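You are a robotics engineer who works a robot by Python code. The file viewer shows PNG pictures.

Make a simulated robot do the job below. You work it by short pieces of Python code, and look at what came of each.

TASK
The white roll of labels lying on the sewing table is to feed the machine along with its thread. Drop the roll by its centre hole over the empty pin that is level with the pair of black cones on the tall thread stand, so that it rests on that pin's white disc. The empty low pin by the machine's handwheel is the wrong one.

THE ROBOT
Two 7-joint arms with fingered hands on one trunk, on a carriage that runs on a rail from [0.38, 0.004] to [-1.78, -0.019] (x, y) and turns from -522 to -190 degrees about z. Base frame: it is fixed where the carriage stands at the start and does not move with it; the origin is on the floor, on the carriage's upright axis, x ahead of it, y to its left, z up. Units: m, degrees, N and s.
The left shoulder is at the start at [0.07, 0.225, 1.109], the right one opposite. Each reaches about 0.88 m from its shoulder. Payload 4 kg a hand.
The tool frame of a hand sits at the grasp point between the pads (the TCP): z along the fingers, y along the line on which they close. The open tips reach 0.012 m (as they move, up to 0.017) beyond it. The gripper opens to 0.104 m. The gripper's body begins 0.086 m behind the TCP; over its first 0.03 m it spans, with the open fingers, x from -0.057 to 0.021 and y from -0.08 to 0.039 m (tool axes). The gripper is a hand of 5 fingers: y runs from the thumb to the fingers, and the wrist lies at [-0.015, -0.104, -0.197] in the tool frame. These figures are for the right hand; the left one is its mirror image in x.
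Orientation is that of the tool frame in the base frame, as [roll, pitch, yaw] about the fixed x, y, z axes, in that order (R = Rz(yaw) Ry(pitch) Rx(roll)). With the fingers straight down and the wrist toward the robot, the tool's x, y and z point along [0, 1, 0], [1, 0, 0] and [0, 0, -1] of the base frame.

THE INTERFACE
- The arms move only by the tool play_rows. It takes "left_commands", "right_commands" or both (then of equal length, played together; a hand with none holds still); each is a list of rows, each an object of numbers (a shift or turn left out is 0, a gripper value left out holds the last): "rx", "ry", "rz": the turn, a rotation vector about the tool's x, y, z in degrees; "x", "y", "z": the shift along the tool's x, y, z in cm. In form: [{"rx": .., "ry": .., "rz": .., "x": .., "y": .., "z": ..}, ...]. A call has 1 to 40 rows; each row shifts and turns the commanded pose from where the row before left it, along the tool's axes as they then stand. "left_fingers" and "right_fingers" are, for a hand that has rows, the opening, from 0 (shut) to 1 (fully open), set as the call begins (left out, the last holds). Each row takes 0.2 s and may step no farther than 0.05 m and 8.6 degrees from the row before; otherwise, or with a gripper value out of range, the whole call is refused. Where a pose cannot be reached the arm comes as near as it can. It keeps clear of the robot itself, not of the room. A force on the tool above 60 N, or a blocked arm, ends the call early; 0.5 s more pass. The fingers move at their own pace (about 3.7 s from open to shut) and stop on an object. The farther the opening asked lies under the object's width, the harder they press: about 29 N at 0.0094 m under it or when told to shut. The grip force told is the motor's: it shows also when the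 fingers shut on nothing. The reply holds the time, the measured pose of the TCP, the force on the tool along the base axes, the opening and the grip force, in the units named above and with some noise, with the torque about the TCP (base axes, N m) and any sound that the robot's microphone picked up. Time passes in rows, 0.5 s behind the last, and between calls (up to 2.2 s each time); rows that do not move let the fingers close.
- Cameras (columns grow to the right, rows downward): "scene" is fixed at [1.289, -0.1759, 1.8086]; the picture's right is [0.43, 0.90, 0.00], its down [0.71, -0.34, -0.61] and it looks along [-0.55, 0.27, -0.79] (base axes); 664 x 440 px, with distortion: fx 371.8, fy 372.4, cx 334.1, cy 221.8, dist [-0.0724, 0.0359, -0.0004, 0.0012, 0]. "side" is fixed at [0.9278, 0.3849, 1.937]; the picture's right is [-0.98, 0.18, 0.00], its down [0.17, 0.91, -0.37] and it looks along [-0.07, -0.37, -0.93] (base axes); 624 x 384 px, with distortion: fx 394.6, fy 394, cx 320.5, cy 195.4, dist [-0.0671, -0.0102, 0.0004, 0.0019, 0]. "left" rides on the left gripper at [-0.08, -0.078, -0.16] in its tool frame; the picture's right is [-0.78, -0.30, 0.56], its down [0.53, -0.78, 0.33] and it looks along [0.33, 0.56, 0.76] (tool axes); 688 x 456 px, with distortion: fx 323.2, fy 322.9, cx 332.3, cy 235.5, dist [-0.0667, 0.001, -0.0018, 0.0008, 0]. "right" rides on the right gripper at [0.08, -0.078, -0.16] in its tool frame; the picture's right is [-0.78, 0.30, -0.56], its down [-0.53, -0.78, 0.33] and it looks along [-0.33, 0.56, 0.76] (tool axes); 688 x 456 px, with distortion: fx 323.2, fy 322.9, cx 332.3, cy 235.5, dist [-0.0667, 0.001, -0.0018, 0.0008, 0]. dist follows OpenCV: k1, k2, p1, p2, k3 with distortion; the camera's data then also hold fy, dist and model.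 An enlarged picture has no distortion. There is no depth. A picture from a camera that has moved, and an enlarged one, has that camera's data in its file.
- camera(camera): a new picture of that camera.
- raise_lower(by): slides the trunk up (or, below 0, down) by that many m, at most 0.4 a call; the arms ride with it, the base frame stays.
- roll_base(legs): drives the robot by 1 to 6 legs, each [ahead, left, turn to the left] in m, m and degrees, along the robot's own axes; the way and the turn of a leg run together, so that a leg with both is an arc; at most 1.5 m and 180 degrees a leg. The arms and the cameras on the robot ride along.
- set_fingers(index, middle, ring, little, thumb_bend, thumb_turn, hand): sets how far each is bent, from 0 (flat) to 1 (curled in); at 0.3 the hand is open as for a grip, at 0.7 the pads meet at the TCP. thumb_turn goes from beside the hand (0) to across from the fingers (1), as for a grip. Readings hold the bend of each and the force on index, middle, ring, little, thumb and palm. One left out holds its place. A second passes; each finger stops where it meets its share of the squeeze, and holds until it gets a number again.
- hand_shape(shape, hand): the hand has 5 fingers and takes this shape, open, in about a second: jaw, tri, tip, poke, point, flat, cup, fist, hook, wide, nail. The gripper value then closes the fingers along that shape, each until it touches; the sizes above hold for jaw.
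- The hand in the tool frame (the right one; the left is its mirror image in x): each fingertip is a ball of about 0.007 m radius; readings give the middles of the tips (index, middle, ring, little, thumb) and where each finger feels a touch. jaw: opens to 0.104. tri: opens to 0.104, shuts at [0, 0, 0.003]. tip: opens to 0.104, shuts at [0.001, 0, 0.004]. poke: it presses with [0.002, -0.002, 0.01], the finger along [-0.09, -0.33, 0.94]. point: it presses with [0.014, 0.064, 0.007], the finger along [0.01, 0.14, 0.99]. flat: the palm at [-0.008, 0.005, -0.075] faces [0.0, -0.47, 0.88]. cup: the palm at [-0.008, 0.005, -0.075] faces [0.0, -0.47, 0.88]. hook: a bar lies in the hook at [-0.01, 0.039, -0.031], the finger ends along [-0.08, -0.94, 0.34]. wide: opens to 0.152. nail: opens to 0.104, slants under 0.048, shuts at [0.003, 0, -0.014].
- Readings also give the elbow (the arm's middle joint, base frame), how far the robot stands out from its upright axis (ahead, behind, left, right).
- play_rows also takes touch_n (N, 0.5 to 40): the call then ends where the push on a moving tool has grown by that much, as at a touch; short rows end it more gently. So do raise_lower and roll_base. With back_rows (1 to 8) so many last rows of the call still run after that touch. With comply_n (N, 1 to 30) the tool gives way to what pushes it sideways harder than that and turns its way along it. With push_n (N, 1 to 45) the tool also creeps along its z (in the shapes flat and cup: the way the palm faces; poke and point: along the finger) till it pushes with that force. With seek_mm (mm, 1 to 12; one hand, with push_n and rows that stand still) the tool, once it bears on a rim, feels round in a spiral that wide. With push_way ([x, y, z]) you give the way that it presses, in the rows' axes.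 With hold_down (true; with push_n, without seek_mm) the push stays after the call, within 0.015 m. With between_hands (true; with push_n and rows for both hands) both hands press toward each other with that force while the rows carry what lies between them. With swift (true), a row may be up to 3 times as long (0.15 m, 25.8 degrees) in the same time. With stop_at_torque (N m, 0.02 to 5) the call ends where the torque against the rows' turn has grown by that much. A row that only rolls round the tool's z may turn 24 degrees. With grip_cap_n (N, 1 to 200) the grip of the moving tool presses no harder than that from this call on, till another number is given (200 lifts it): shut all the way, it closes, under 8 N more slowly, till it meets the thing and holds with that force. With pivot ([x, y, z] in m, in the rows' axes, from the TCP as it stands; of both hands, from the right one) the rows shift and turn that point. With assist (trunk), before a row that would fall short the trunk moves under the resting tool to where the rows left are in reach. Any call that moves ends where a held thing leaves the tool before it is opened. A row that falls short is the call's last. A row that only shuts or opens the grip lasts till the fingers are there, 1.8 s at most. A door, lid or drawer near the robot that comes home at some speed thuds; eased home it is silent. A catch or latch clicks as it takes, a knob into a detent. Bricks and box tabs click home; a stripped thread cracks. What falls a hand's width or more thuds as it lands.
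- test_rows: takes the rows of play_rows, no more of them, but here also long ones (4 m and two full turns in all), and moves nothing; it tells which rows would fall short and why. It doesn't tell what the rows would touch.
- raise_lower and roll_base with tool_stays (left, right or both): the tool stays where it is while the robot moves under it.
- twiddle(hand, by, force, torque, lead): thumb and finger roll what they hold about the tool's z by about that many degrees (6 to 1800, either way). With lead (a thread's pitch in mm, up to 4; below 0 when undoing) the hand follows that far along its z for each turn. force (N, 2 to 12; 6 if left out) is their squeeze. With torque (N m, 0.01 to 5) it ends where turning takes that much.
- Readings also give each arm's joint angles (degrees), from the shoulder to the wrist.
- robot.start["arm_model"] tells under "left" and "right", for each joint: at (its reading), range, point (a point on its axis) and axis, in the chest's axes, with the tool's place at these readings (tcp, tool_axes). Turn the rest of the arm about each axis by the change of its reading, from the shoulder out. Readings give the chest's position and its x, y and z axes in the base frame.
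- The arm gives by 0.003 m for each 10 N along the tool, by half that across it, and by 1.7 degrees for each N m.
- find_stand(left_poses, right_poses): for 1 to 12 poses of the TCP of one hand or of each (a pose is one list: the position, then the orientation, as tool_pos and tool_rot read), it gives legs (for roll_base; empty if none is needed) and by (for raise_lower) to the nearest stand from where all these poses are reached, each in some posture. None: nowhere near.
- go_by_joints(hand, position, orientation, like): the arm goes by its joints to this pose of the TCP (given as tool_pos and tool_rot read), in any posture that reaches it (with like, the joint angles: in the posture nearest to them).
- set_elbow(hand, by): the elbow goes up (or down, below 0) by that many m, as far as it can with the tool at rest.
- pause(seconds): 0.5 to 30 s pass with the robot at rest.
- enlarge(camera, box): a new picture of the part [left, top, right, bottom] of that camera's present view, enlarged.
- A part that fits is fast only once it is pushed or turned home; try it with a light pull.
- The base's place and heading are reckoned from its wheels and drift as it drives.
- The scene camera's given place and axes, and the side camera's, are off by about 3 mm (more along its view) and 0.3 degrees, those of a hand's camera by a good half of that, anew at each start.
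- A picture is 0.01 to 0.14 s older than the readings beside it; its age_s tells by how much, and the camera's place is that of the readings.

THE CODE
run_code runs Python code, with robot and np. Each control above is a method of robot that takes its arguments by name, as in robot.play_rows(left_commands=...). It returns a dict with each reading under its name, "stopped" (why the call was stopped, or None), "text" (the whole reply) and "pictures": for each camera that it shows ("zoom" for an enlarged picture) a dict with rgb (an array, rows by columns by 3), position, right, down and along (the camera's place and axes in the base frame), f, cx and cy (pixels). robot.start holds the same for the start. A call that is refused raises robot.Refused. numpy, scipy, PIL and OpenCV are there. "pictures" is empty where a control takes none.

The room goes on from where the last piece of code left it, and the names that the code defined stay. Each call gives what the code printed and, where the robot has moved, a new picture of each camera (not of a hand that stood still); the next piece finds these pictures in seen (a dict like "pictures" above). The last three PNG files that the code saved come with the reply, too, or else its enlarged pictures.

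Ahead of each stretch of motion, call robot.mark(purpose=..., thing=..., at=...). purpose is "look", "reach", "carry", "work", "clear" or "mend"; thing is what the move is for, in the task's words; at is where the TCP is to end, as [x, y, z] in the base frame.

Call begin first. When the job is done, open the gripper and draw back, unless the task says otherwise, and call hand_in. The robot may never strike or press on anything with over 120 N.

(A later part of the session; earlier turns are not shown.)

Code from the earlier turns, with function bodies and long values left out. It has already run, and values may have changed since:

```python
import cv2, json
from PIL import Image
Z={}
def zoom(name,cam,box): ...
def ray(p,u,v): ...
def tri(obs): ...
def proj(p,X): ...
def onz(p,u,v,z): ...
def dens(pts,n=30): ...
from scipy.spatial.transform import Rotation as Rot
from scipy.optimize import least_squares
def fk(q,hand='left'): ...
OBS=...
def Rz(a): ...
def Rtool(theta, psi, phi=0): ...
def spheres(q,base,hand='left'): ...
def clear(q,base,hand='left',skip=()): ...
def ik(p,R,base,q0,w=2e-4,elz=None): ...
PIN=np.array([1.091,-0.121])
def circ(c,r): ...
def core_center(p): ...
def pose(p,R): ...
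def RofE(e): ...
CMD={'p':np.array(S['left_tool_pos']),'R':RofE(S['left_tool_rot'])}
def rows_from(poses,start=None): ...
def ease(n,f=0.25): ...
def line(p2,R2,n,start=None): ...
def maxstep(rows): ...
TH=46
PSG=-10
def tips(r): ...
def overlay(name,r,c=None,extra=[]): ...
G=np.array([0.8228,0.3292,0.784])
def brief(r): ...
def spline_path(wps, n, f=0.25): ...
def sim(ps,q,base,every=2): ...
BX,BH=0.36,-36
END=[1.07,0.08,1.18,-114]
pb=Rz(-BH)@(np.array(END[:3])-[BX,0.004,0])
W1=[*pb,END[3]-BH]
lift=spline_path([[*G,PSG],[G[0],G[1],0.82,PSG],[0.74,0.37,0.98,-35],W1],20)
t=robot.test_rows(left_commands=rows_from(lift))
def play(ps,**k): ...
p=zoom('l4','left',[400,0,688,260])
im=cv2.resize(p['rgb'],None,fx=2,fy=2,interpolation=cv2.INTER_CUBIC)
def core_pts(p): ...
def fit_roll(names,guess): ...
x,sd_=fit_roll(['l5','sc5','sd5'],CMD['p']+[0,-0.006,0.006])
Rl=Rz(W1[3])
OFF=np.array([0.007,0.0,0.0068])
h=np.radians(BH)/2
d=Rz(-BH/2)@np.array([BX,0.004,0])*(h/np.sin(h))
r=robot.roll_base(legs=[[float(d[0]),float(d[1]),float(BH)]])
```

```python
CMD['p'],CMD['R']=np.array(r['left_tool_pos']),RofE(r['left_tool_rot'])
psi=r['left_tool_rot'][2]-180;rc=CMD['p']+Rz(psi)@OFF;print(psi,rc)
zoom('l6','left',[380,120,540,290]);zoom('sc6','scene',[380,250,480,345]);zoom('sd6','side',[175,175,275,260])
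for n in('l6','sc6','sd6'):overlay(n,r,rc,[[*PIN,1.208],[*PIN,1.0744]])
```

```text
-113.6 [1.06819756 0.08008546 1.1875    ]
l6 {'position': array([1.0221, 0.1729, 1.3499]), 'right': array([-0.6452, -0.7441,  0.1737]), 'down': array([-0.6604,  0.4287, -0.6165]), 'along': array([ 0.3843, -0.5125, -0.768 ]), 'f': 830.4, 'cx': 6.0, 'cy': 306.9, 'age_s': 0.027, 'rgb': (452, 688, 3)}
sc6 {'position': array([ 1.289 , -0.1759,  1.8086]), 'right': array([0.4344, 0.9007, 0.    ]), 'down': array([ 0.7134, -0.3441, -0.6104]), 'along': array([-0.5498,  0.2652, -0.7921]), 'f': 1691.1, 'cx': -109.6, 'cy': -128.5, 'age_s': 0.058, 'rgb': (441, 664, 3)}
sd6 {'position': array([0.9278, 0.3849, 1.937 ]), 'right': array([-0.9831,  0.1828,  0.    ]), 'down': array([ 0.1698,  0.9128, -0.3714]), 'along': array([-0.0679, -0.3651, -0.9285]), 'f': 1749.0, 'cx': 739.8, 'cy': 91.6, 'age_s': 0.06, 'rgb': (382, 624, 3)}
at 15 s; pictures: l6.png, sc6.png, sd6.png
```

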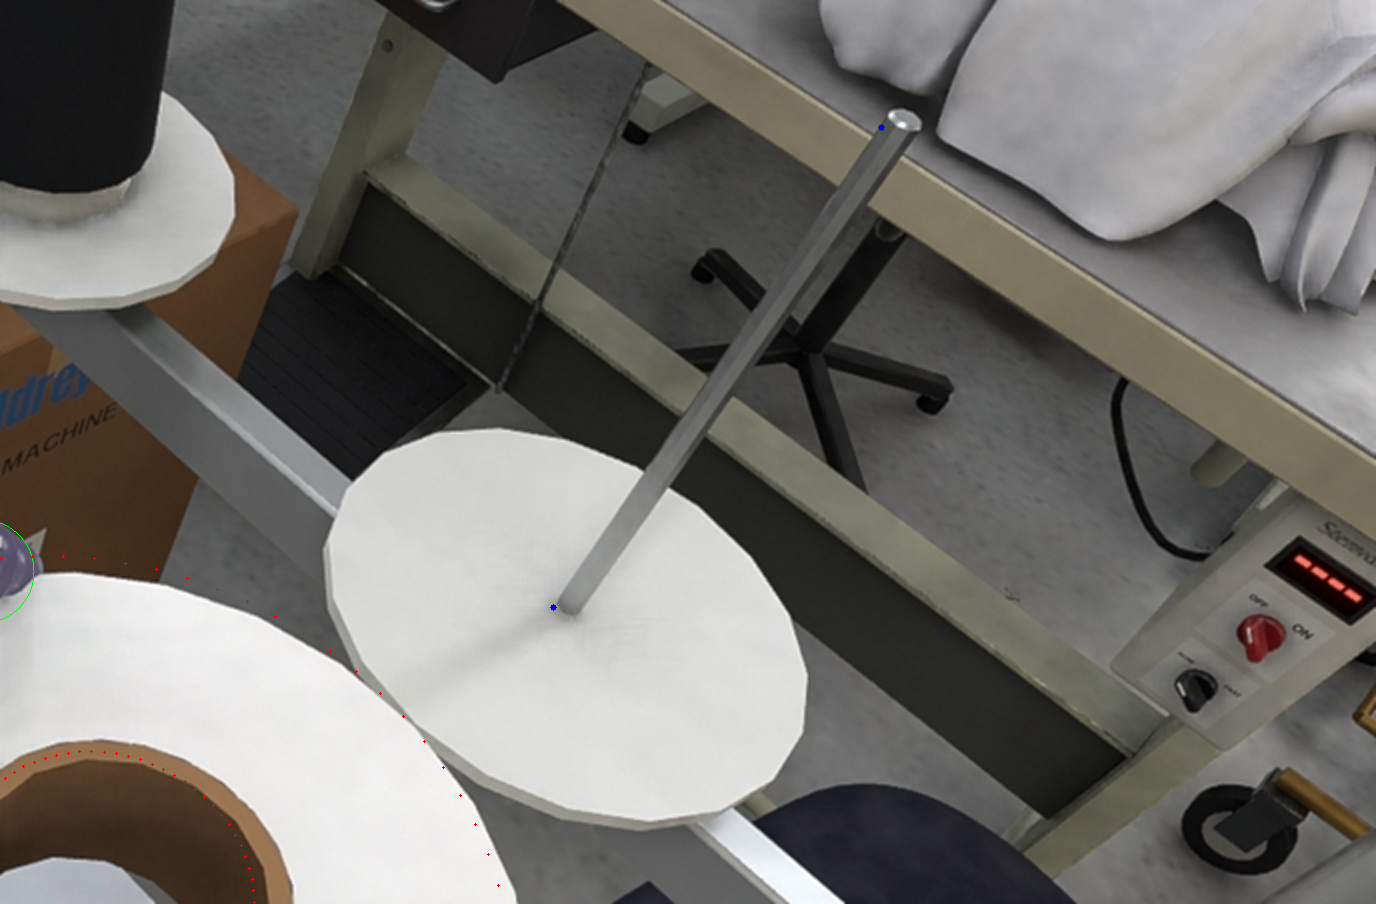

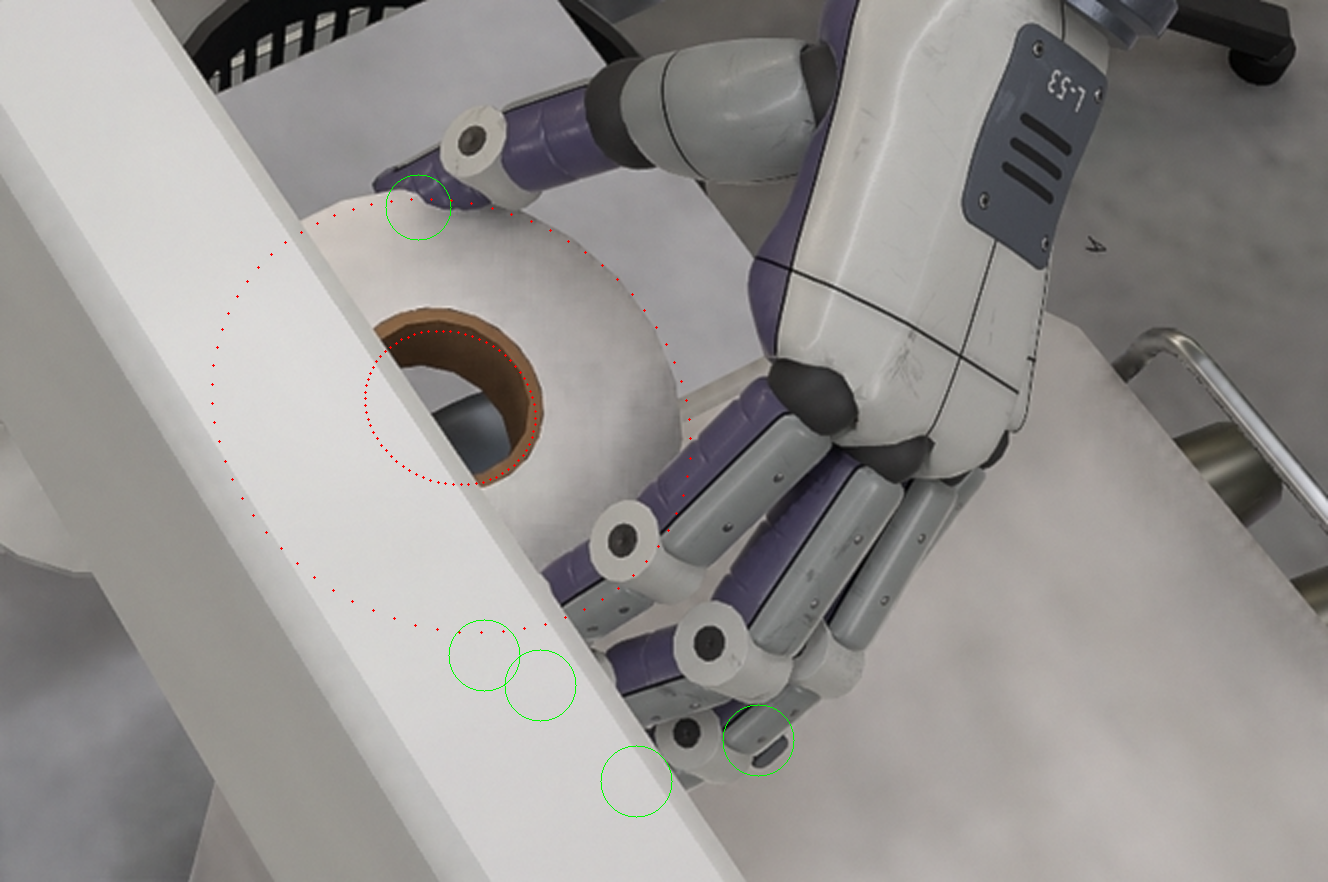

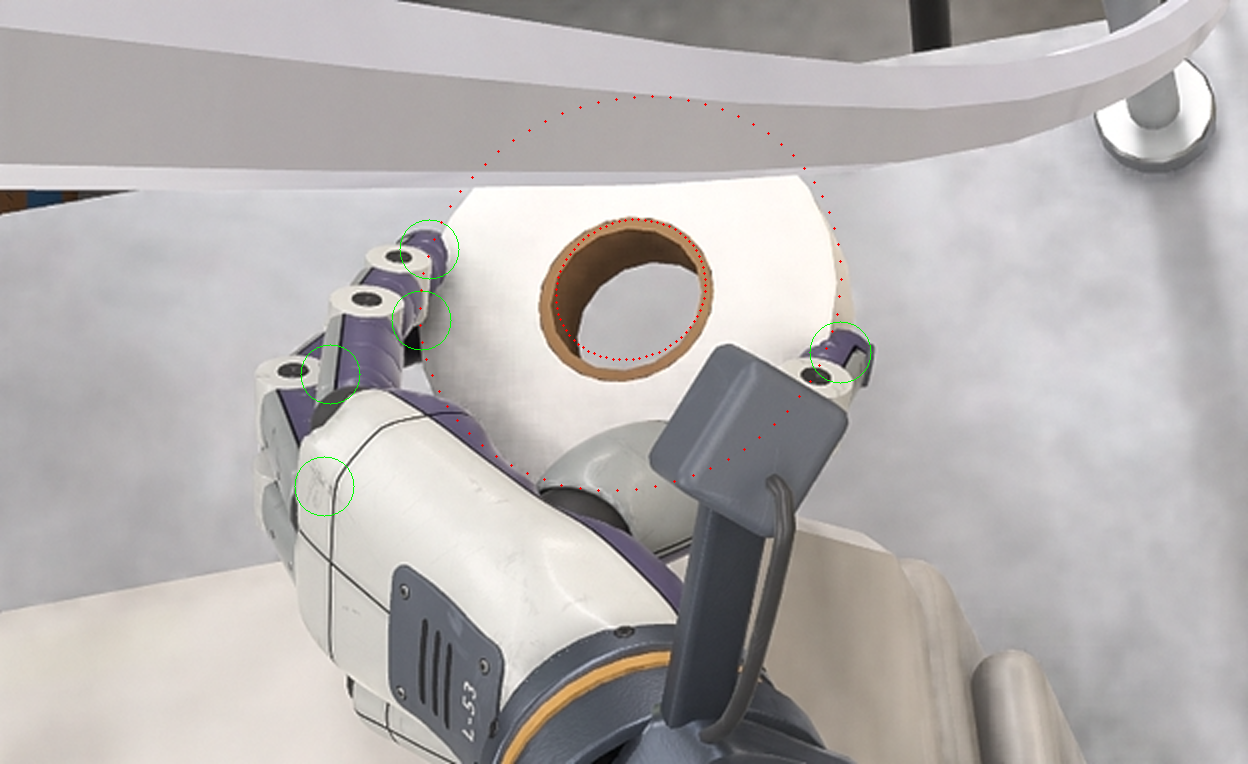

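```python
def shifted(p,ref,pref,uv):
    # move the camera so that the known point ref falls on the pixel uv of picture pref
    o,d=ray(pref,*uv);e=(np.eye(3)-np.outer(d,d))@(ref-o);q=dict(p);q['position']=p['position']+e;print('shift',e.round(4));return q
sdp=shifted(Z['pin_side'],rc,Z['sd6'],(313,149.3));scp=shifted(Z['pin_scene'],rc,Z['sc6'],(221.5,198.5))
print(tri([(scp,293,123),(sdp,204.5,90),(Z['l6'],451.3,60.3)]),tri([(scp,309,227),(sdp,266.5,214),(Z['l6'],284.3,302.8)]))
print(onz(Z['l6'],451.3,60.3,1.208),onz(Z['l6'],284.3,302.8,1.0744))
PIN=np.array([1.0895,-0.1235]);PS=-121
tp=np.r_[PIN,0]-Rz(PS)@OFF
base=(0.3625,-35.45,1.1095)
carry=spline_path([[*CMD['p'],psi],[1.088,-0.03,1.234,-119],[tp[0],tp[1],1.240,PS]],11)
down=line([tp[0],tp[1],1.094],carry[-1][1],10,start=carry[-1])
print(maxstep(rows_from(carry)),robot.test_rows(left_commands=rows_from(carry+down))['text'])
q=sim(carry,np.array(r['left_joint angles']),base,1);q=sim(down,q,base,2)
```

```text
shift [-0.0012 -0.0021  0.0006]
shift [ 0.002   0.0003 -0.0006]
(array([ 1.0903, -0.1224,  1.2092]), [0.0016, 0.0002, 0.0017]) (array([ 1.0906, -0.1228,  1.0748]), [0.0022, 0.0002, 0.0023])
[ 1.08974372 -0.1268513   1.208     ] [ 1.08888672 -0.12491769  1.0744    ]
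(np.float64(2.6496063100617953), np.float64(1.136150293561195)) every row is in reach
left fingertips at the last pose, as now bent (base frame): [[1.133, -0.15, 1.094], [1.14, -0.14, 1.08], [1.165, -0.135, 1.075], [1.172, -0.109, 1.075], [1.049, -0.097, 1.094]]
[1.07 0.08 1.18] [ 84.  79. -44.  77. 110. -80.  30.] 0.0 [0.81 0.37 1.12] [(0.075, 'machine', 'fing'), (0.084, 'cord', 'cam')]
[1.07 0.07 1.19] [ 85.  76. -44.  76. 108. -82.  31.] 0.0 [0.82 0.36 1.12] [(0.08, 'cord', 'cam'), (0.083, 'machine', 'fing')]
[1.08 0.05 1.2 ] [ 89.  72. -44.  73. 106. -84.  32.] 0.0 [0.83 0.34 1.12] [(0.077, 'cord', 'cam'), (0.096, 'machine', 'fing')]
[1.08 0.03 1.22] [ 92.  68. -45.  71. 104. -85.  32.] 0.0 [0.84 0.32 1.13] [(0.078, 'cord', 'cam'), (0.097, 'mach2', 'elbow')]
[1.08 0.   1.23] [ 94.  64. -46.  68. 102. -86.  33.] 0.0 [0.85 0.3  1.13] [(0.085, 'cord', 'cam'), (0.096, 'mach2', 'elbow')]
[ 1.09 -0.02  1.23] [ 96.  60. -47.  66. 100. -86.  33.] 0.0 [0.86 0.28 1.14] [(0.084, 'cord', 'wrist'), (0.096, 'mach2', 'elbow')]
[ 1.09 -0.05  1.24] [ 97.  57. -48.  64.  99. -85.  33.] 0.0 [0.87 0.26 1.15] [(0.081, 'cord', 'fore'), (0.091, 'cone2', 'fing')]
[ 1.09 -0.07  1.24] [ 98.  53. -48.  62.  98. -84.  34.] 0.0 [0.88 0.24 1.15] [(0.071, 'cord', 'fore'), (0.078, 'cone2', 'fing')]
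[ 1.09 -0.1   1.24] [ 98.  50. -49.  60.  97. -83.  34.] 0.0 [0.88 0.22 1.16] [(0.063, 'cord', 'fore'), (0.069, 'cone2', 'fing')]
[ 1.09 -0.11  1.24] [ 99.  48. -50.  59.  96. -83.  34.] 0.0 [0.88 0.21 1.16] [(0.058, 'cord', 'fore'), (0.066, 'cone2', 'fing')]
[ 1.09 -0.12  1.24] [ 99.  48. -50.  58.  96. -82.  34.] 0.0 [0.88 0.21 1.16] [(0.056, 'cord', 'fore'), (0.065, 'cone2', 'fing')]
[ 1.09 -0.12  1.22] [ 96.  49. -50.  61.  96. -81.  34.] 0.0 [0.88 0.21 1.15] [(0.061, 'cone2', 'fing'), (0.063, 'cord', 'fore')]
[ 1.09 -0.12  1.19] [ 91.  52. -50.  66.  98. -77.  34.] 0.0 [0.88 0.23 1.13] [(0.058, 'cone2', 'fing'), (0.069, 'pole', 'thumb')]
[ 1.09 -0.12  1.15] [ 85.  55. -50.  70.  99. -72.  34.] 0.0 [0.88 0.25 1.11] [(0.058, 'cone2', 'fing'), (0.06, 'mach2', 'elbow')]
[ 1.09 -0.12  1.11] [ 80.  57. -50.  74. 100. -68.  33.] 0.0 [0.87 0.26 1.09] [(0.04, 'disc2', 'fing'), (0.051, 'mach2', 'elbow')]
[ 1.09 -0.12  1.09] [ 78.  58. -50.  75. 100. -66.  32.] 0.0 [0.87 0.26 1.08] [(0.038, 'disc2', 'fing'), (0.045, 'machine', 'fore')]
at 15 s; pictures: scene, side
```

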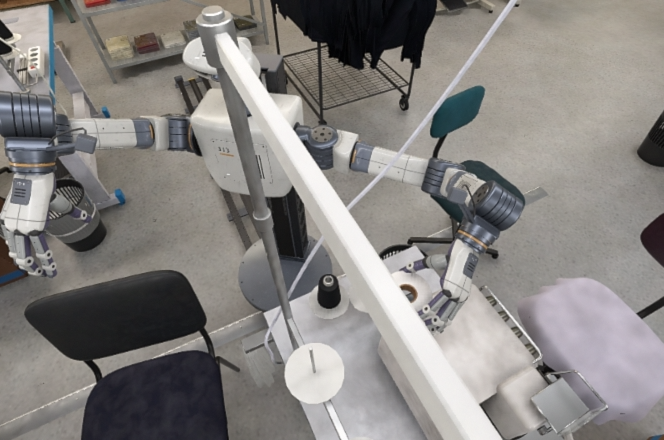

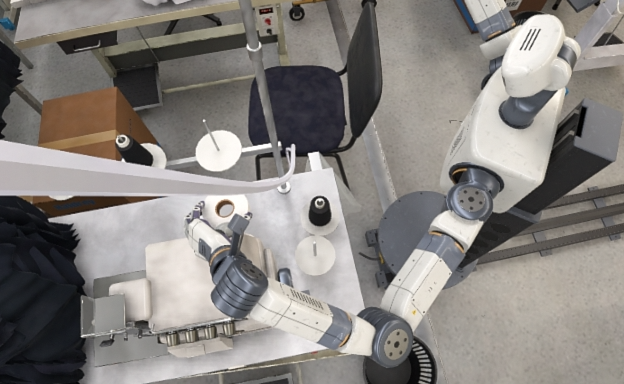

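```python
PIN=np.array([1.0900,-0.1232]);tp=np.r_[PIN,0]-Rz(PS)@OFF
carry=spline_path([[*CMD['p'],psi],[1.088,-0.03,1.235,-119],[tp[0],tp[1],1.240,PS]],10)
robot.mark(purpose='carry',thing='white roll of labels',at=[float(tp[0]),float(tp[1]),1.240])
r=play(carry)
rc=np.array(r['left_tool_pos'])+Rz(PS)@OFF
print('crossbar end',tri([(Z['pin_side'],528,189),(Z['l4'],897/2,546/2)]))
zoom('l7','left',[270,200,450,400]);zoom('sc7','scene',[255,290,385,400]);zoom('sd7','side',[155,80,265,180])
for n in('l7','sc7','sd7'):overlay(n,r,rc,[[*PIN,1.208],[*PIN,1.0744]])
```

```text
time: 18.6
left_tool_pos: [1.0943, -0.1186, 1.2386]
left_tool_rot: [-179.9, 46.1, 59.4]
left_ft_force: [0.0, 0.5, -0.2]
left_wrist_torque: [-0.03, -0.02, -0.01]
left_grip_width: 0.0831
left_gripper_force: 14.4
left_shape: fingers
left_bend: [0.37, 0.36, 0.22, 0.23, 0.44, 0.96]
left_finger forces: [5.7, 8.9, 0.0, 0.0, 14.5, 0.0]
left_fingertips: [[-0.0062, 0.0501, 0.0046], [0.0126, 0.0513, 0.0044], [0.0272, 0.0694, -0.0041], [0.0458, 0.0619, -0.022], [-0.0037, -0.0483, 0.0028]]
left_touch: [[-0.0047, 0.0444, -0.0025], [0.0133, 0.0466, 0.0048], -, -, [-0.0039, -0.0446, 0.0037]]
left_joint angles: [98.5, 47.6, -49.4, 58.5, 95.4, -82.4, 34.4]
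left_elbow: [0.8841, 0.2043, 1.1523]
left joints allow a turn about the tool's z of: [60.0, -70.0]
trunk travel left (down, up): [-0.604, 0.336]
robot x, y, heading: [0.3648, 0.0012, -35.5]
stands out: [0.743, 1.985, 0.543, 1.496]
chest position: [0.3639, 0.0037, 1.1076]
chest axes: [[0.8142, -0.5806, 0.0], [0.5806, 0.8142, -0.0002], [0.0001, 0.0001, 1.0]]
stopped None
err [ 0.0007 -0.0014 -0.0014] [-0.05  0.11  0.33]
crossbar end (array([ 0.9361, -0.1225,  1.0527]), [0.0017, 0.0017])
l7 {'position': array([ 1.0574, -0.0264,  1.4091]), 'right': array([-0.7349, -0.6559,  0.1727]), 'down': array([-0.6003,  0.5105, -0.6155]), 'along': array([ 0.3156, -0.5561, -0.7689]), 'f': 711.3, 'cx': 280.8, 'cy': 78.7, 'age_s': 0.038, 'rgb': (452, 688, 3)}
sc7 {'position': array([ 1.289 , -0.1759,  1.8086]), 'right': array([0.4344, 0.9007, 0.    ]), 'down': array([ 0.7134, -0.3441, -0.6104]), 'along': array([-0.5498,  0.2652, -0.7921]), 'f': 1448.7, 'cx': 388.5, 'cy': -266.2, 'age_s': 0.102, 'rgb': (441, 664, 3)}
sd7 {'position': array([0.9278, 0.3849, 1.937 ]), 'right': array([-0.9831,  0.1828,  0.    ]), 'down': array([ 0.1698,  0.9128, -0.3714]), 'along': array([-0.0679, -0.3651, -0.9285]), 'f': 1467.8, 'cx': 730.1, 'cy': 439.3, 'age_s': 0.037, 'rgb': (382, 624, 3)}
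at 19 s; pictures: scene, left, side, l7.png, sc7.png, sd7.png
```

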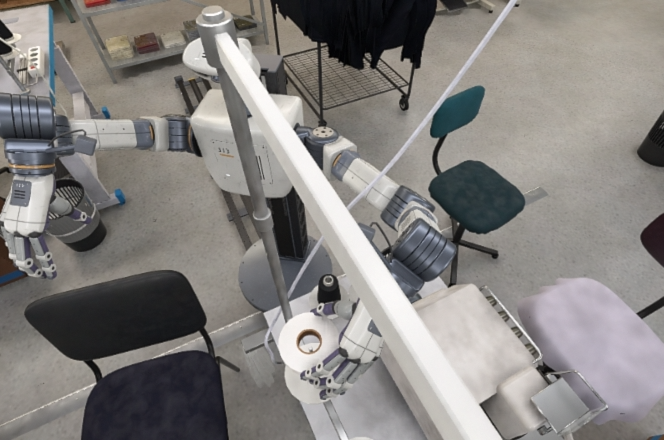

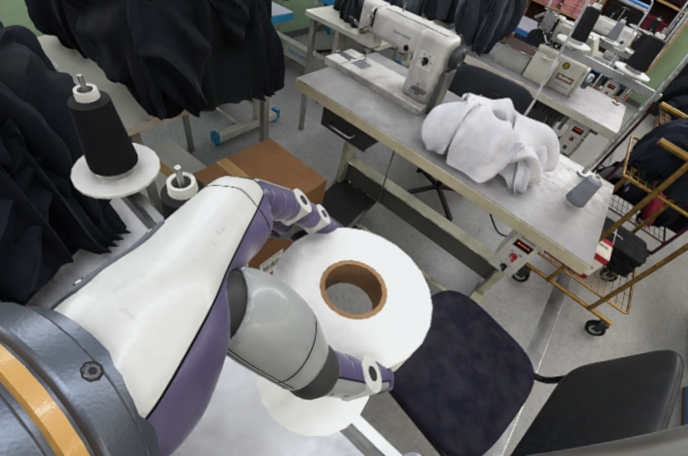

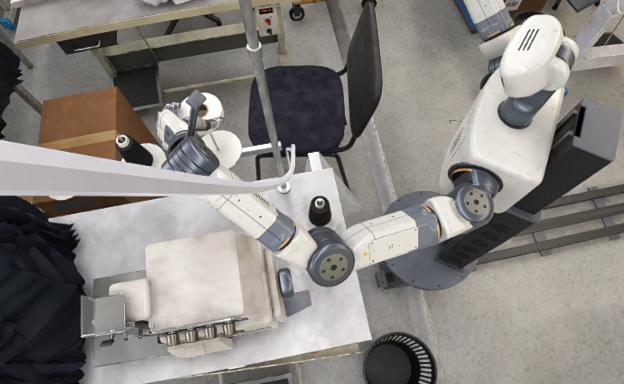

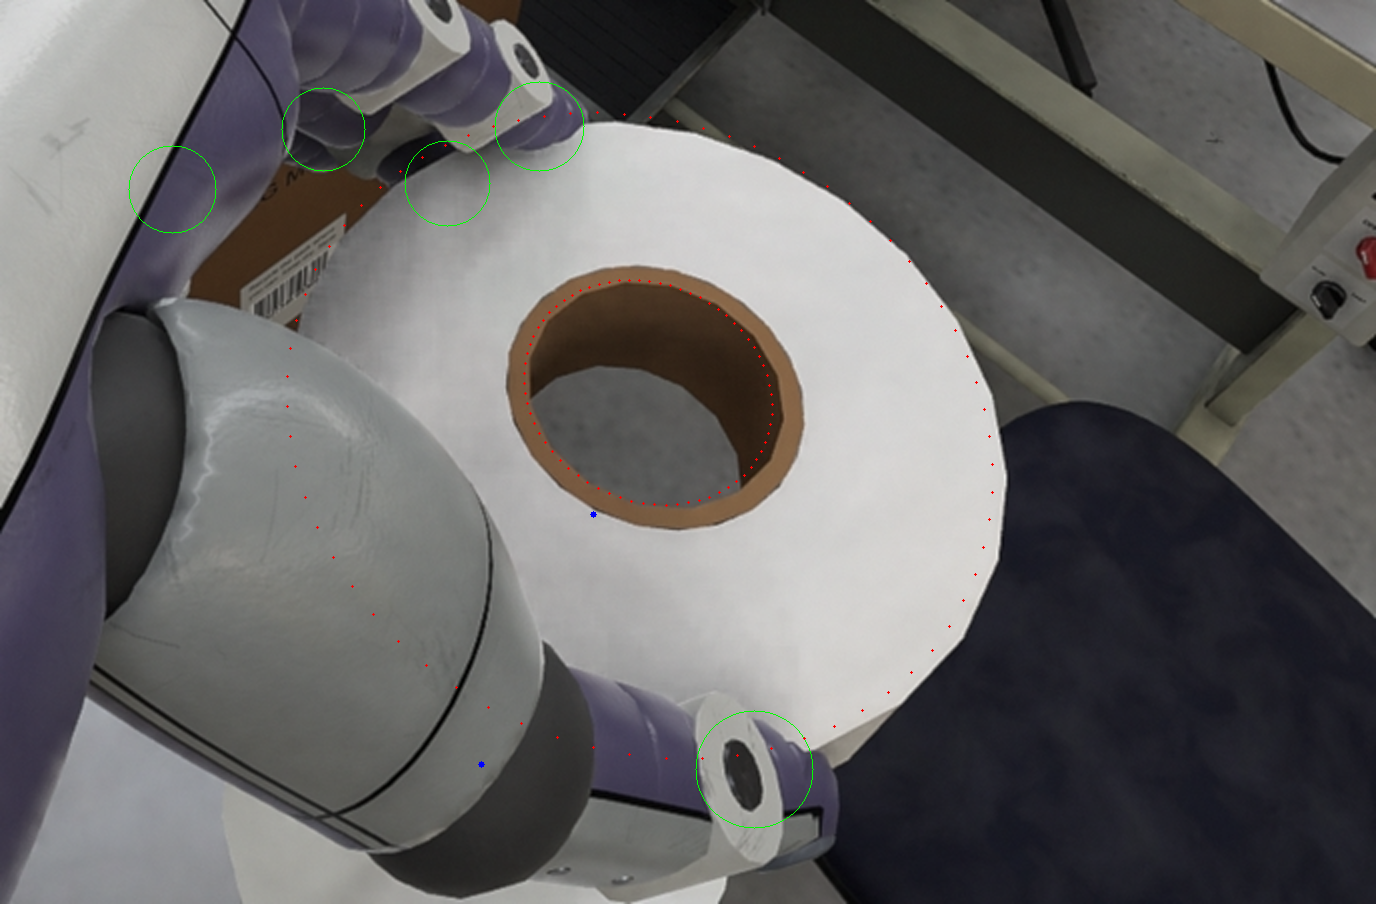

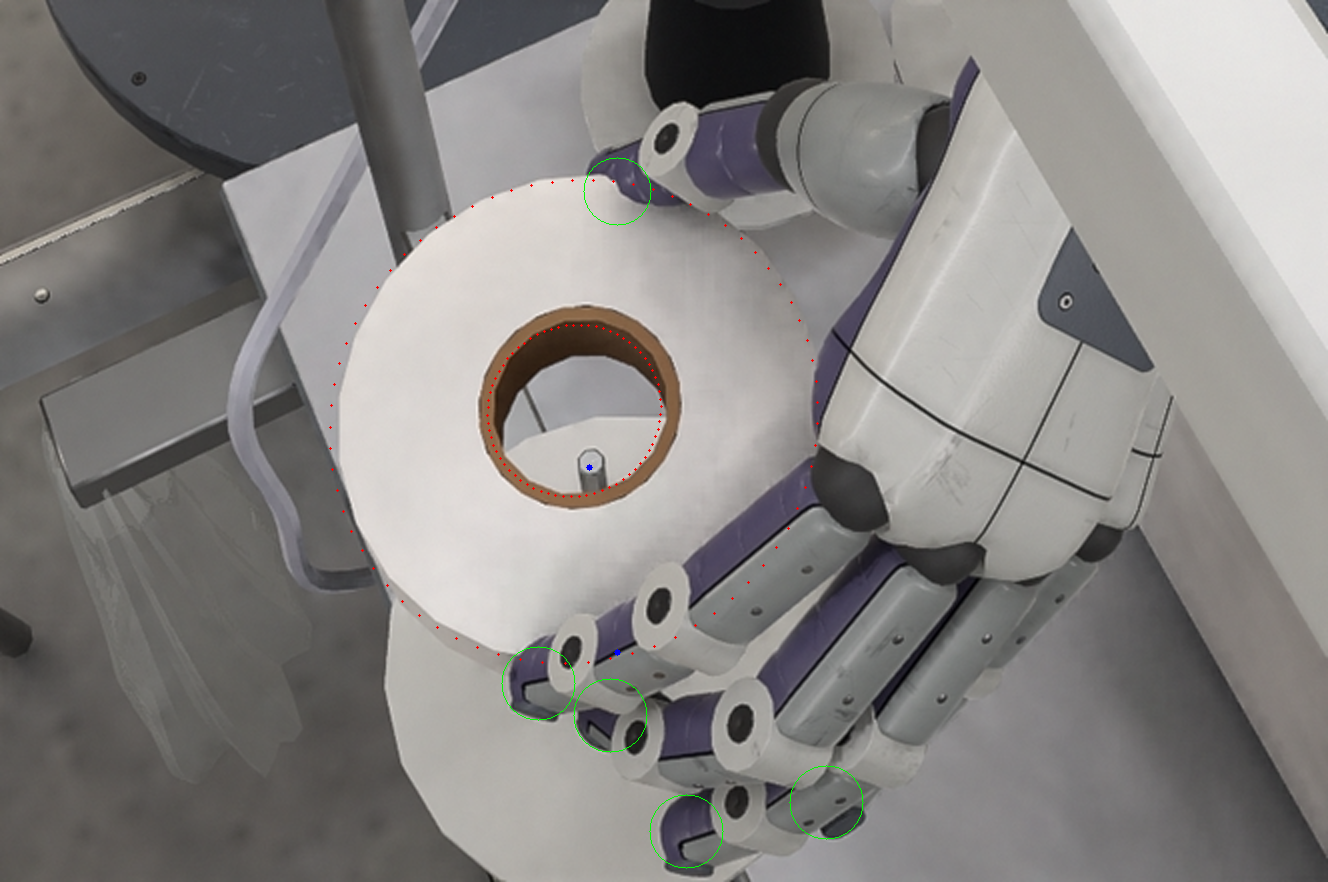

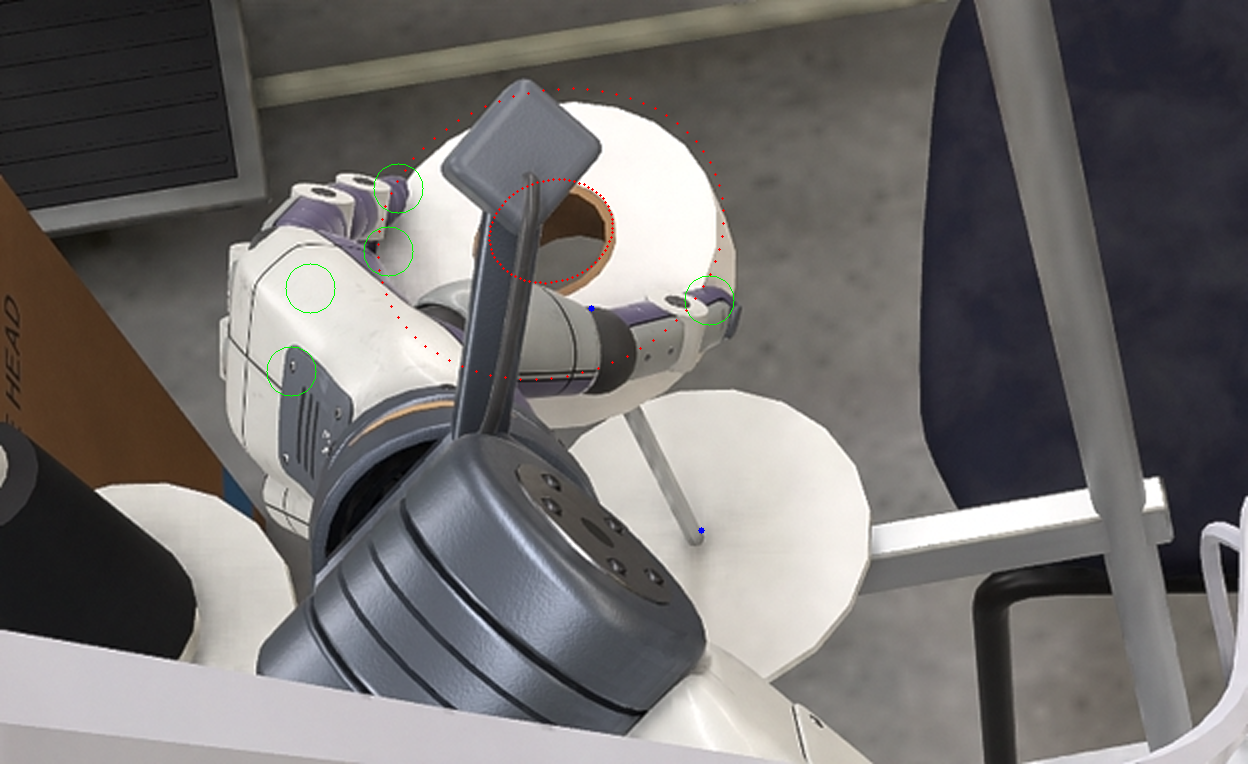

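```python
RP=Rtool(TH,PS,1.8);DP=[float(tp[0]),float(tp[1]),1.095]
robot.mark(purpose='carry',thing='white roll of labels',at=DP)
r=play(line(DP,RP,12,))
rc=np.array(r['left_tool_pos'])+Rz(PS)@OFF
zoom('l8','left',[250,0,560,420]);zoom('sc8','scene',[265,315,395,425]);zoom('sd8','side',[165,100,275,200])
for n in('l8','sc8','sd8'):overlay(n,r,rc,[[*PIN,1.208],[*PIN,1.0744]])
```

```text
time: 21.3
left_tool_pos: [1.0937, -0.1168, 1.0945]
left_tool_rot: [177.6, 45.8, 57.0]
left_ft_force: [-0.1, -0.5, 0.1]
left_wrist_torque: [-0.03, -0.03, 0.0]
left_grip_width: 0.0831
left_gripper_force: 14.1
left_shape: fingers
left_bend: [0.37, 0.36, 0.22, 0.23, 0.42, 0.96]
left_finger forces: [5.5, 8.5, 0.0, 0.0, 13.9, 0.0]
left_fingertips: [[-0.0062, 0.0501, 0.0046], [0.0126, 0.0513, 0.0044], [0.0272, 0.0694, -0.0041], [0.0458, 0.0619, -0.022], [-0.0041, -0.0488, 0.0037]]
left_touch: [[-0.0051, 0.0444, -0.0033], [0.0125, 0.0461, 0.0038], -, -, [-0.0045, -0.0435, 0.0042]]
left_joint angles: [75.9, 57.9, -47.0, 76.0, 98.8, -65.7, 31.8]
left_elbow: [0.8675, 0.2646, 1.0769]
left joints allow a turn about the tool's z of: [80.0, -100.0]
trunk travel left (down, up): [-0.604, 0.336]
robot x, y, heading: [0.3648, 0.0012, -35.5]
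stands out: [0.742, 1.984, 0.579, 1.496]
chest position: [0.364, 0.0037, 1.1092]
chest axes: [[0.8142, -0.5806, -0.0001], [0.5806, 0.8142, 0.0], [0.0001, -0.0001, 1.0]]
stopped None
err [ 0.0001  0.0004 -0.0005] [ 0.22  0.02 -0.27]
l8 {'position': array([ 1.0526, -0.0232,  1.2615]), 'right': array([-0.7456, -0.6469,  0.1602]), 'down': array([-0.5788,  0.5095, -0.6367]), 'along': array([ 0.3302, -0.5675, -0.7543]), 'f': 323.8, 'cx': 263.9, 'cy': 254.2, 'age_s': 0.026, 'rgb': (452, 688, 3)}
sc8 {'position': array([ 1.289 , -0.1759,  1.8086]), 'right': array([0.4344, 0.9007, 0.    ]), 'down': array([ 0.7134, -0.3441, -0.6104]), 'along': array([-0.5498,  0.2652, -0.7921]), 'f': 1438.0, 'cx': 349.0, 'cy': -361.7, 'age_s': 0.057, 'rgb': (441, 664, 3)}
sd8 {'position': array([0.9278, 0.3849, 1.937 ]), 'right': array([-0.9831,  0.1828,  0.    ]), 'down': array([ 0.1698,  0.9128, -0.3714]), 'along': array([-0.0679, -0.3651, -0.9285]), 'f': 1479.5, 'cx': 694.3, 'cy': 364.6, 'age_s': 0.059, 'rgb': (382, 624, 3)}
at 21 s; pictures: scene, left, side, l8.png, sc8.png, sd8.png
```

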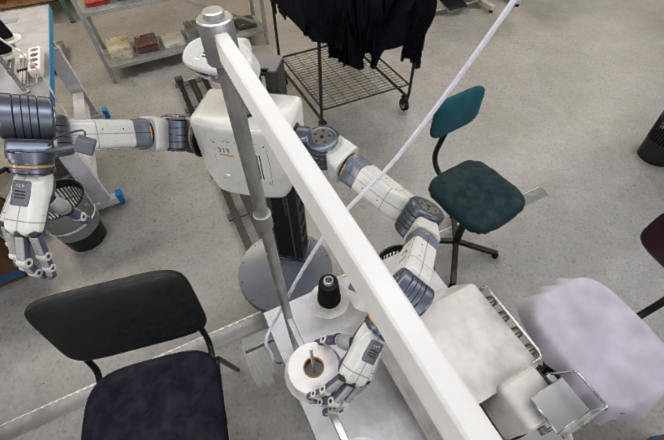

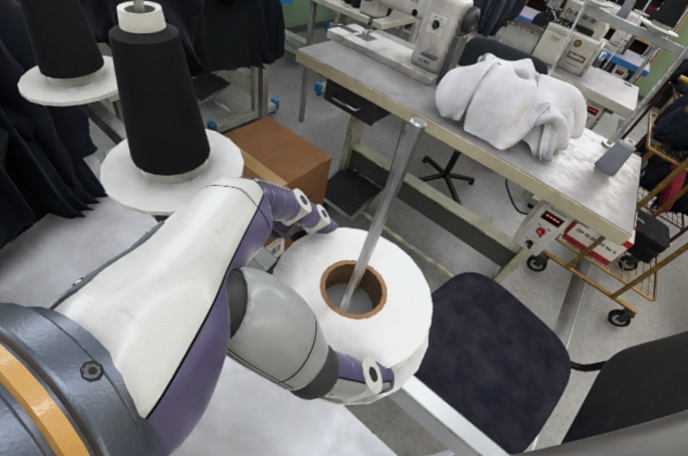

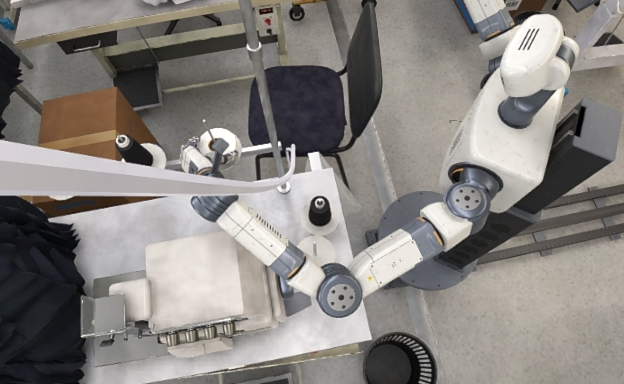

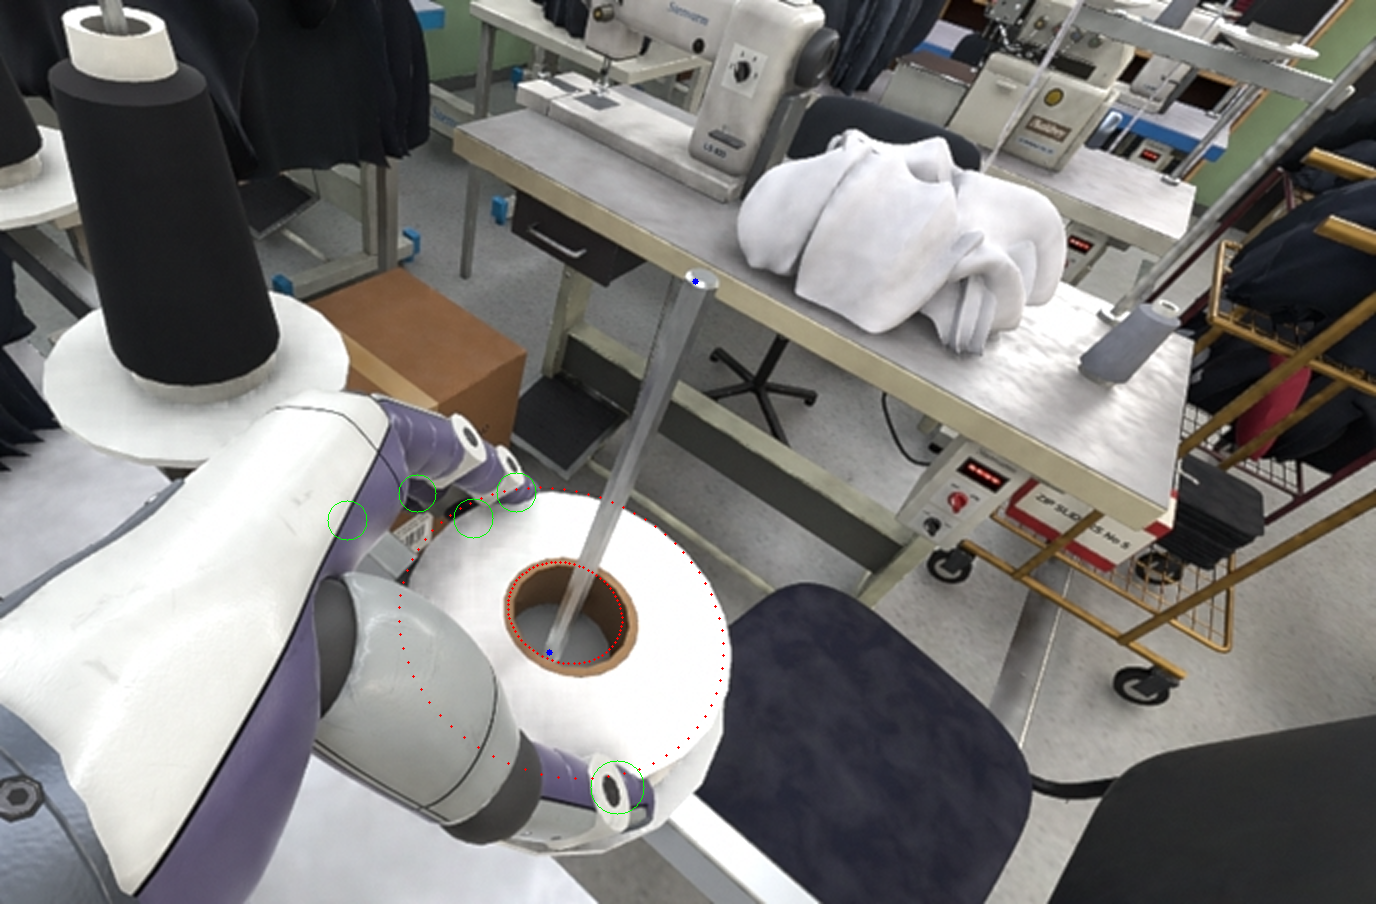

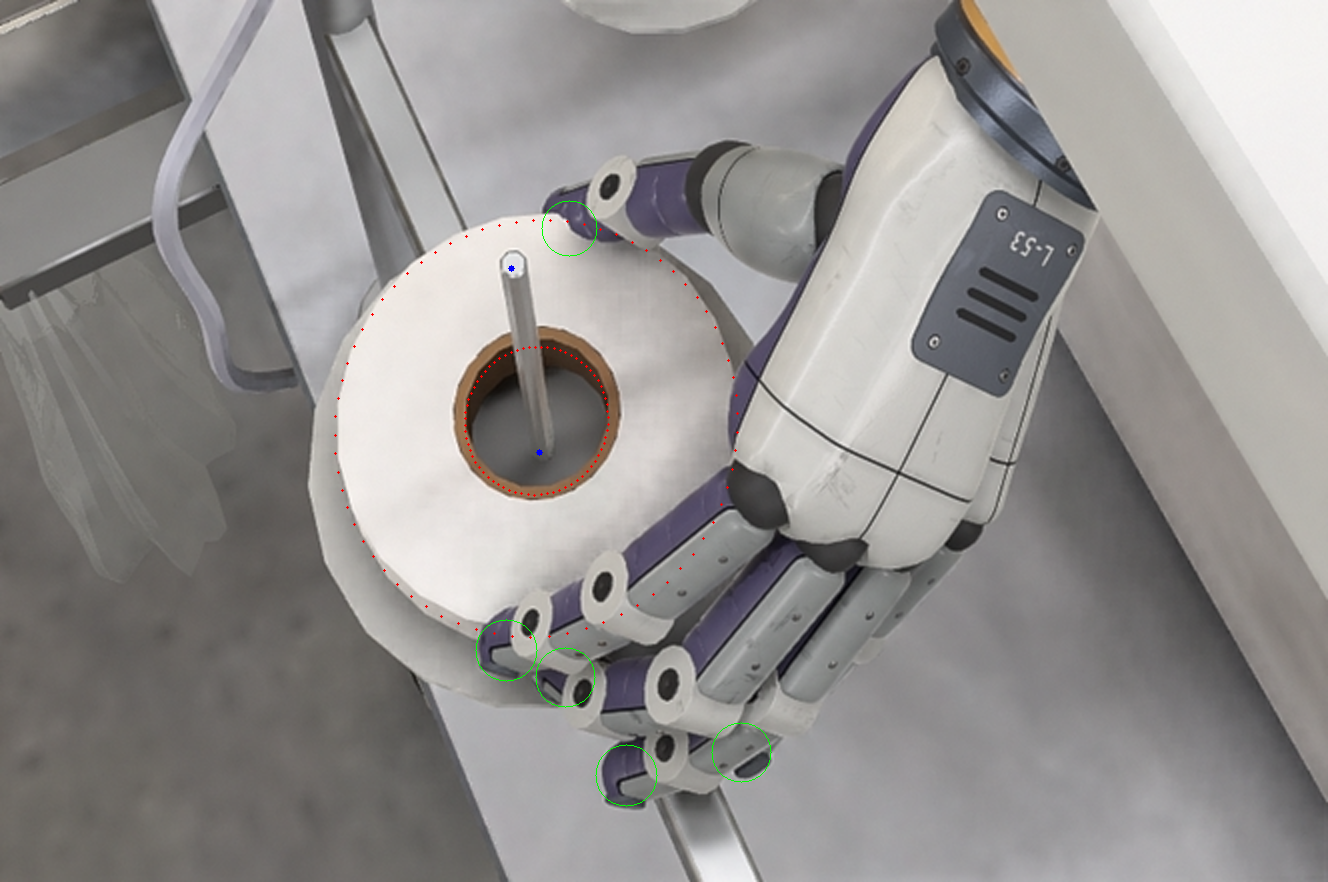

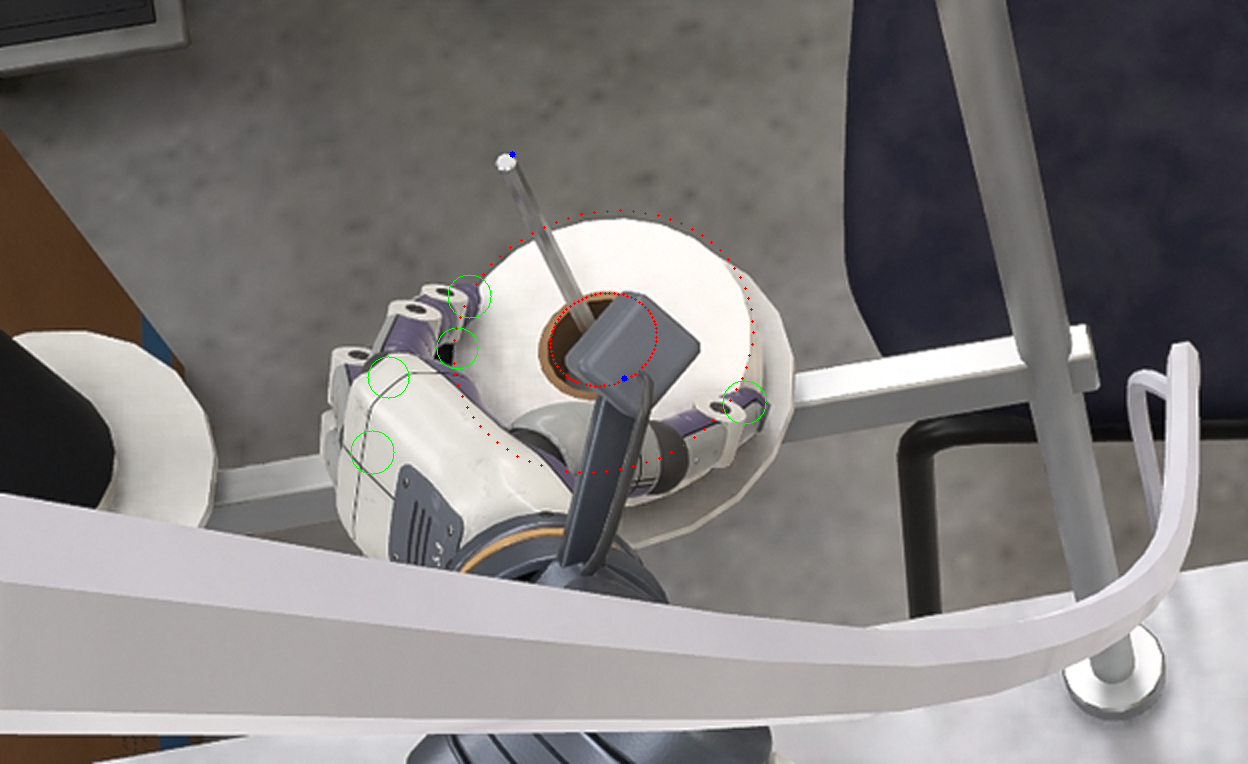

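```python
robot.mark(purpose='clear',thing='white roll of labels',at=DP)
r=robot.set_fingers(hand='left',index=0.24,middle=0.24,thumb_bend=0.24)
brief(r)
zoom('l9','left',[260,170,480,440]);zoom('sc9','scene',[265,315,395,425])
for n in('l9','sc9'):overlay(n,r,[*PIN,1.0744+0.0215],[[*PIN,1.208],[*PIN,1.0744]])
a1=np.array(DP)-0.06*RP[:,2]
back=spline_path([[*DP,PS],[*a1,PS],[1.125,0.04,1.18,-116]],10)
back=[(p,R@Rot.from_rotvec(Rot.from_matrix(Rtool(TH,PS).T@RP).as_rotvec()).as_matrix()) for p,R in back]
print(maxstep(rows_from(back)),robot.test_rows(left_commands=rows_from(back))['text'])
q=sim(back,np.array(r['left_joint angles']),base,1)
```

```text
time: 22.6
left_tool_pos: [1.0936, -0.1167, 1.0947]
left_tool_rot: [177.6, 45.8, 57.0]
left_ft_force: [-0.1, 0.7, -0.6]
left_mean force: [-0.07, -0.26, -0.08]
left_wrist_torque: [0.0, -0.01, -0.04]
left_grip_width: 0.1158
left_gripper_force: 0.1
left_shape: fingers
left_bend: [0.24, 0.24, 0.22, 0.25, 0.14, 0.98]
left_finger forces: [0.0, 0.0, 0.0, 0.1, 0.0, 0.0]
left_fingertips: [[-0.0075, 0.0665, -0.0005], [0.0113, 0.0697, 0.002], [0.0272, 0.0694, -0.0041], [0.0442, 0.06, -0.0208], [0.0015, -0.0639, 0.0002]]
left_joint angles: [76.0, 57.8, -47.0, 75.9, 98.8, -65.8, 31.8]
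left_elbow: [0.8675, 0.2646, 1.0769]
trunk travel left (down, up): [-0.604, 0.336]
robot x, y, heading: [0.3648, 0.0012, -35.5]
stands out: [0.745, 1.985, 0.579, 1.496]
chest position: [0.364, 0.0038, 1.1092]
chest axes: [[0.8142, -0.5806, 0.0], [0.5806, 0.8142, 0.0], [0.0, 0.0, 1.0]]
stopped None
l9 {'position': array([ 1.0526, -0.0232,  1.2618]), 'right': array([-0.7455, -0.6469,  0.1603]), 'down': array([-0.5791,  0.5098, -0.6362]), 'along': array([ 0.3298, -0.5671, -0.7547]), 'f': 519.4, 'cx': 280.0, 'cy': 106.7, 'age_s': 0.038, 'rgb': (452, 688, 3)}
sc9 {'position': array([ 1.289 , -0.1759,  1.8086]), 'right': array([0.4344, 0.9007, 0.    ]), 'down': array([ 0.7134, -0.3441, -0.6104]), 'along': array([-0.5498,  0.2652, -0.7921]), 'f': 1438.0, 'cx': 349.0, 'cy': -361.7, 'age_s': 0.102, 'rgb': (441, 664, 3)}
(np.float64(2.504315612991641), np.float64(1.3206787652510765)) every row is in reach
left fingertips at the last pose, as now bent (base frame): [[1.184, 0.006, 1.186], [1.191, 0.014, 1.171], [1.199, 0.029, 1.163], [1.2, 0.055, 1.163], [1.069, 0.069, 1.175]]
[ 1.1  -0.11  1.1 ] [ 76.  58. -47.  75.  99. -66.  31.] 0.0 [0.87 0.26 1.08] [(0.036, 'disc2', 'fing'), (0.044, 'machine', 'fore')]
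[ 1.1  -0.11  1.11] [ 78.  57. -47.  73.  99. -68.  30.] 0.0 [0.87 0.26 1.08] [(0.034, 'disc2', 'fing'), (0.047, 'mach2', 'elbow')]
[ 1.11 -0.09  1.13] [ 81.  57. -46.  69. 100. -71.  28.] 0.0 [0.87 0.26 1.09] [(0.04, 'disc2', 'fing'), (0.045, 'cone2', 'fing')]
[ 1.12 -0.07  1.14] [ 83.  58. -45.  67. 101. -74.  26.] 0.0 [0.87 0.26 1.1 ] [(0.05, 'cone2', 'fing'), (0.054, 'disc2', 'fing')]
[ 1.12 -0.05  1.15] [ 84.  59. -45.  65. 101. -76.  25.] 0.0 [0.87 0.27 1.1 ] [(0.058, 'cone2', 'fing'), (0.064, 'mach2', 'elbow')]
[ 1.12 -0.03  1.16] [ 85.  61. -44.  64. 102. -78.  24.] 0.0 [0.86 0.28 1.11] [(0.068, 'cone2', 'fing'), (0.07, 'mach2', 'elbow')]
[ 1.12 -0.    1.17] [ 86.  62. -44.  63. 102. -80.  24.] 0.0 [0.86 0.29 1.11] [(0.075, 'mach2', 'elbow'), (0.08, 'cone2', 'fing')]
[1.12 0.02 1.18] [ 86.  65. -43.  63. 102. -81.  24.] 0.0 [0.85 0.3  1.11] [(0.081, 'mach2', 'elbow'), (0.081, 'machine', 'fing')]
[1.12 0.04 1.18] [ 86.  66. -43.  63. 103. -82.  23.] 0.0 [0.85 0.31 1.11] [(0.077, 'machine', 'fing'), (0.084, 'mach2', 'elbow')]
[1.13 0.04 1.18] [ 86.  66. -43.  63. 103. -82.  23.] 0.0 [0.85 0.31 1.11] [(0.076, 'machine', 'fing'), (0.085, 'mach2', 'elbow')]
at 23 s; pictures: scene, left, side, l9.png, sc9.png
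```

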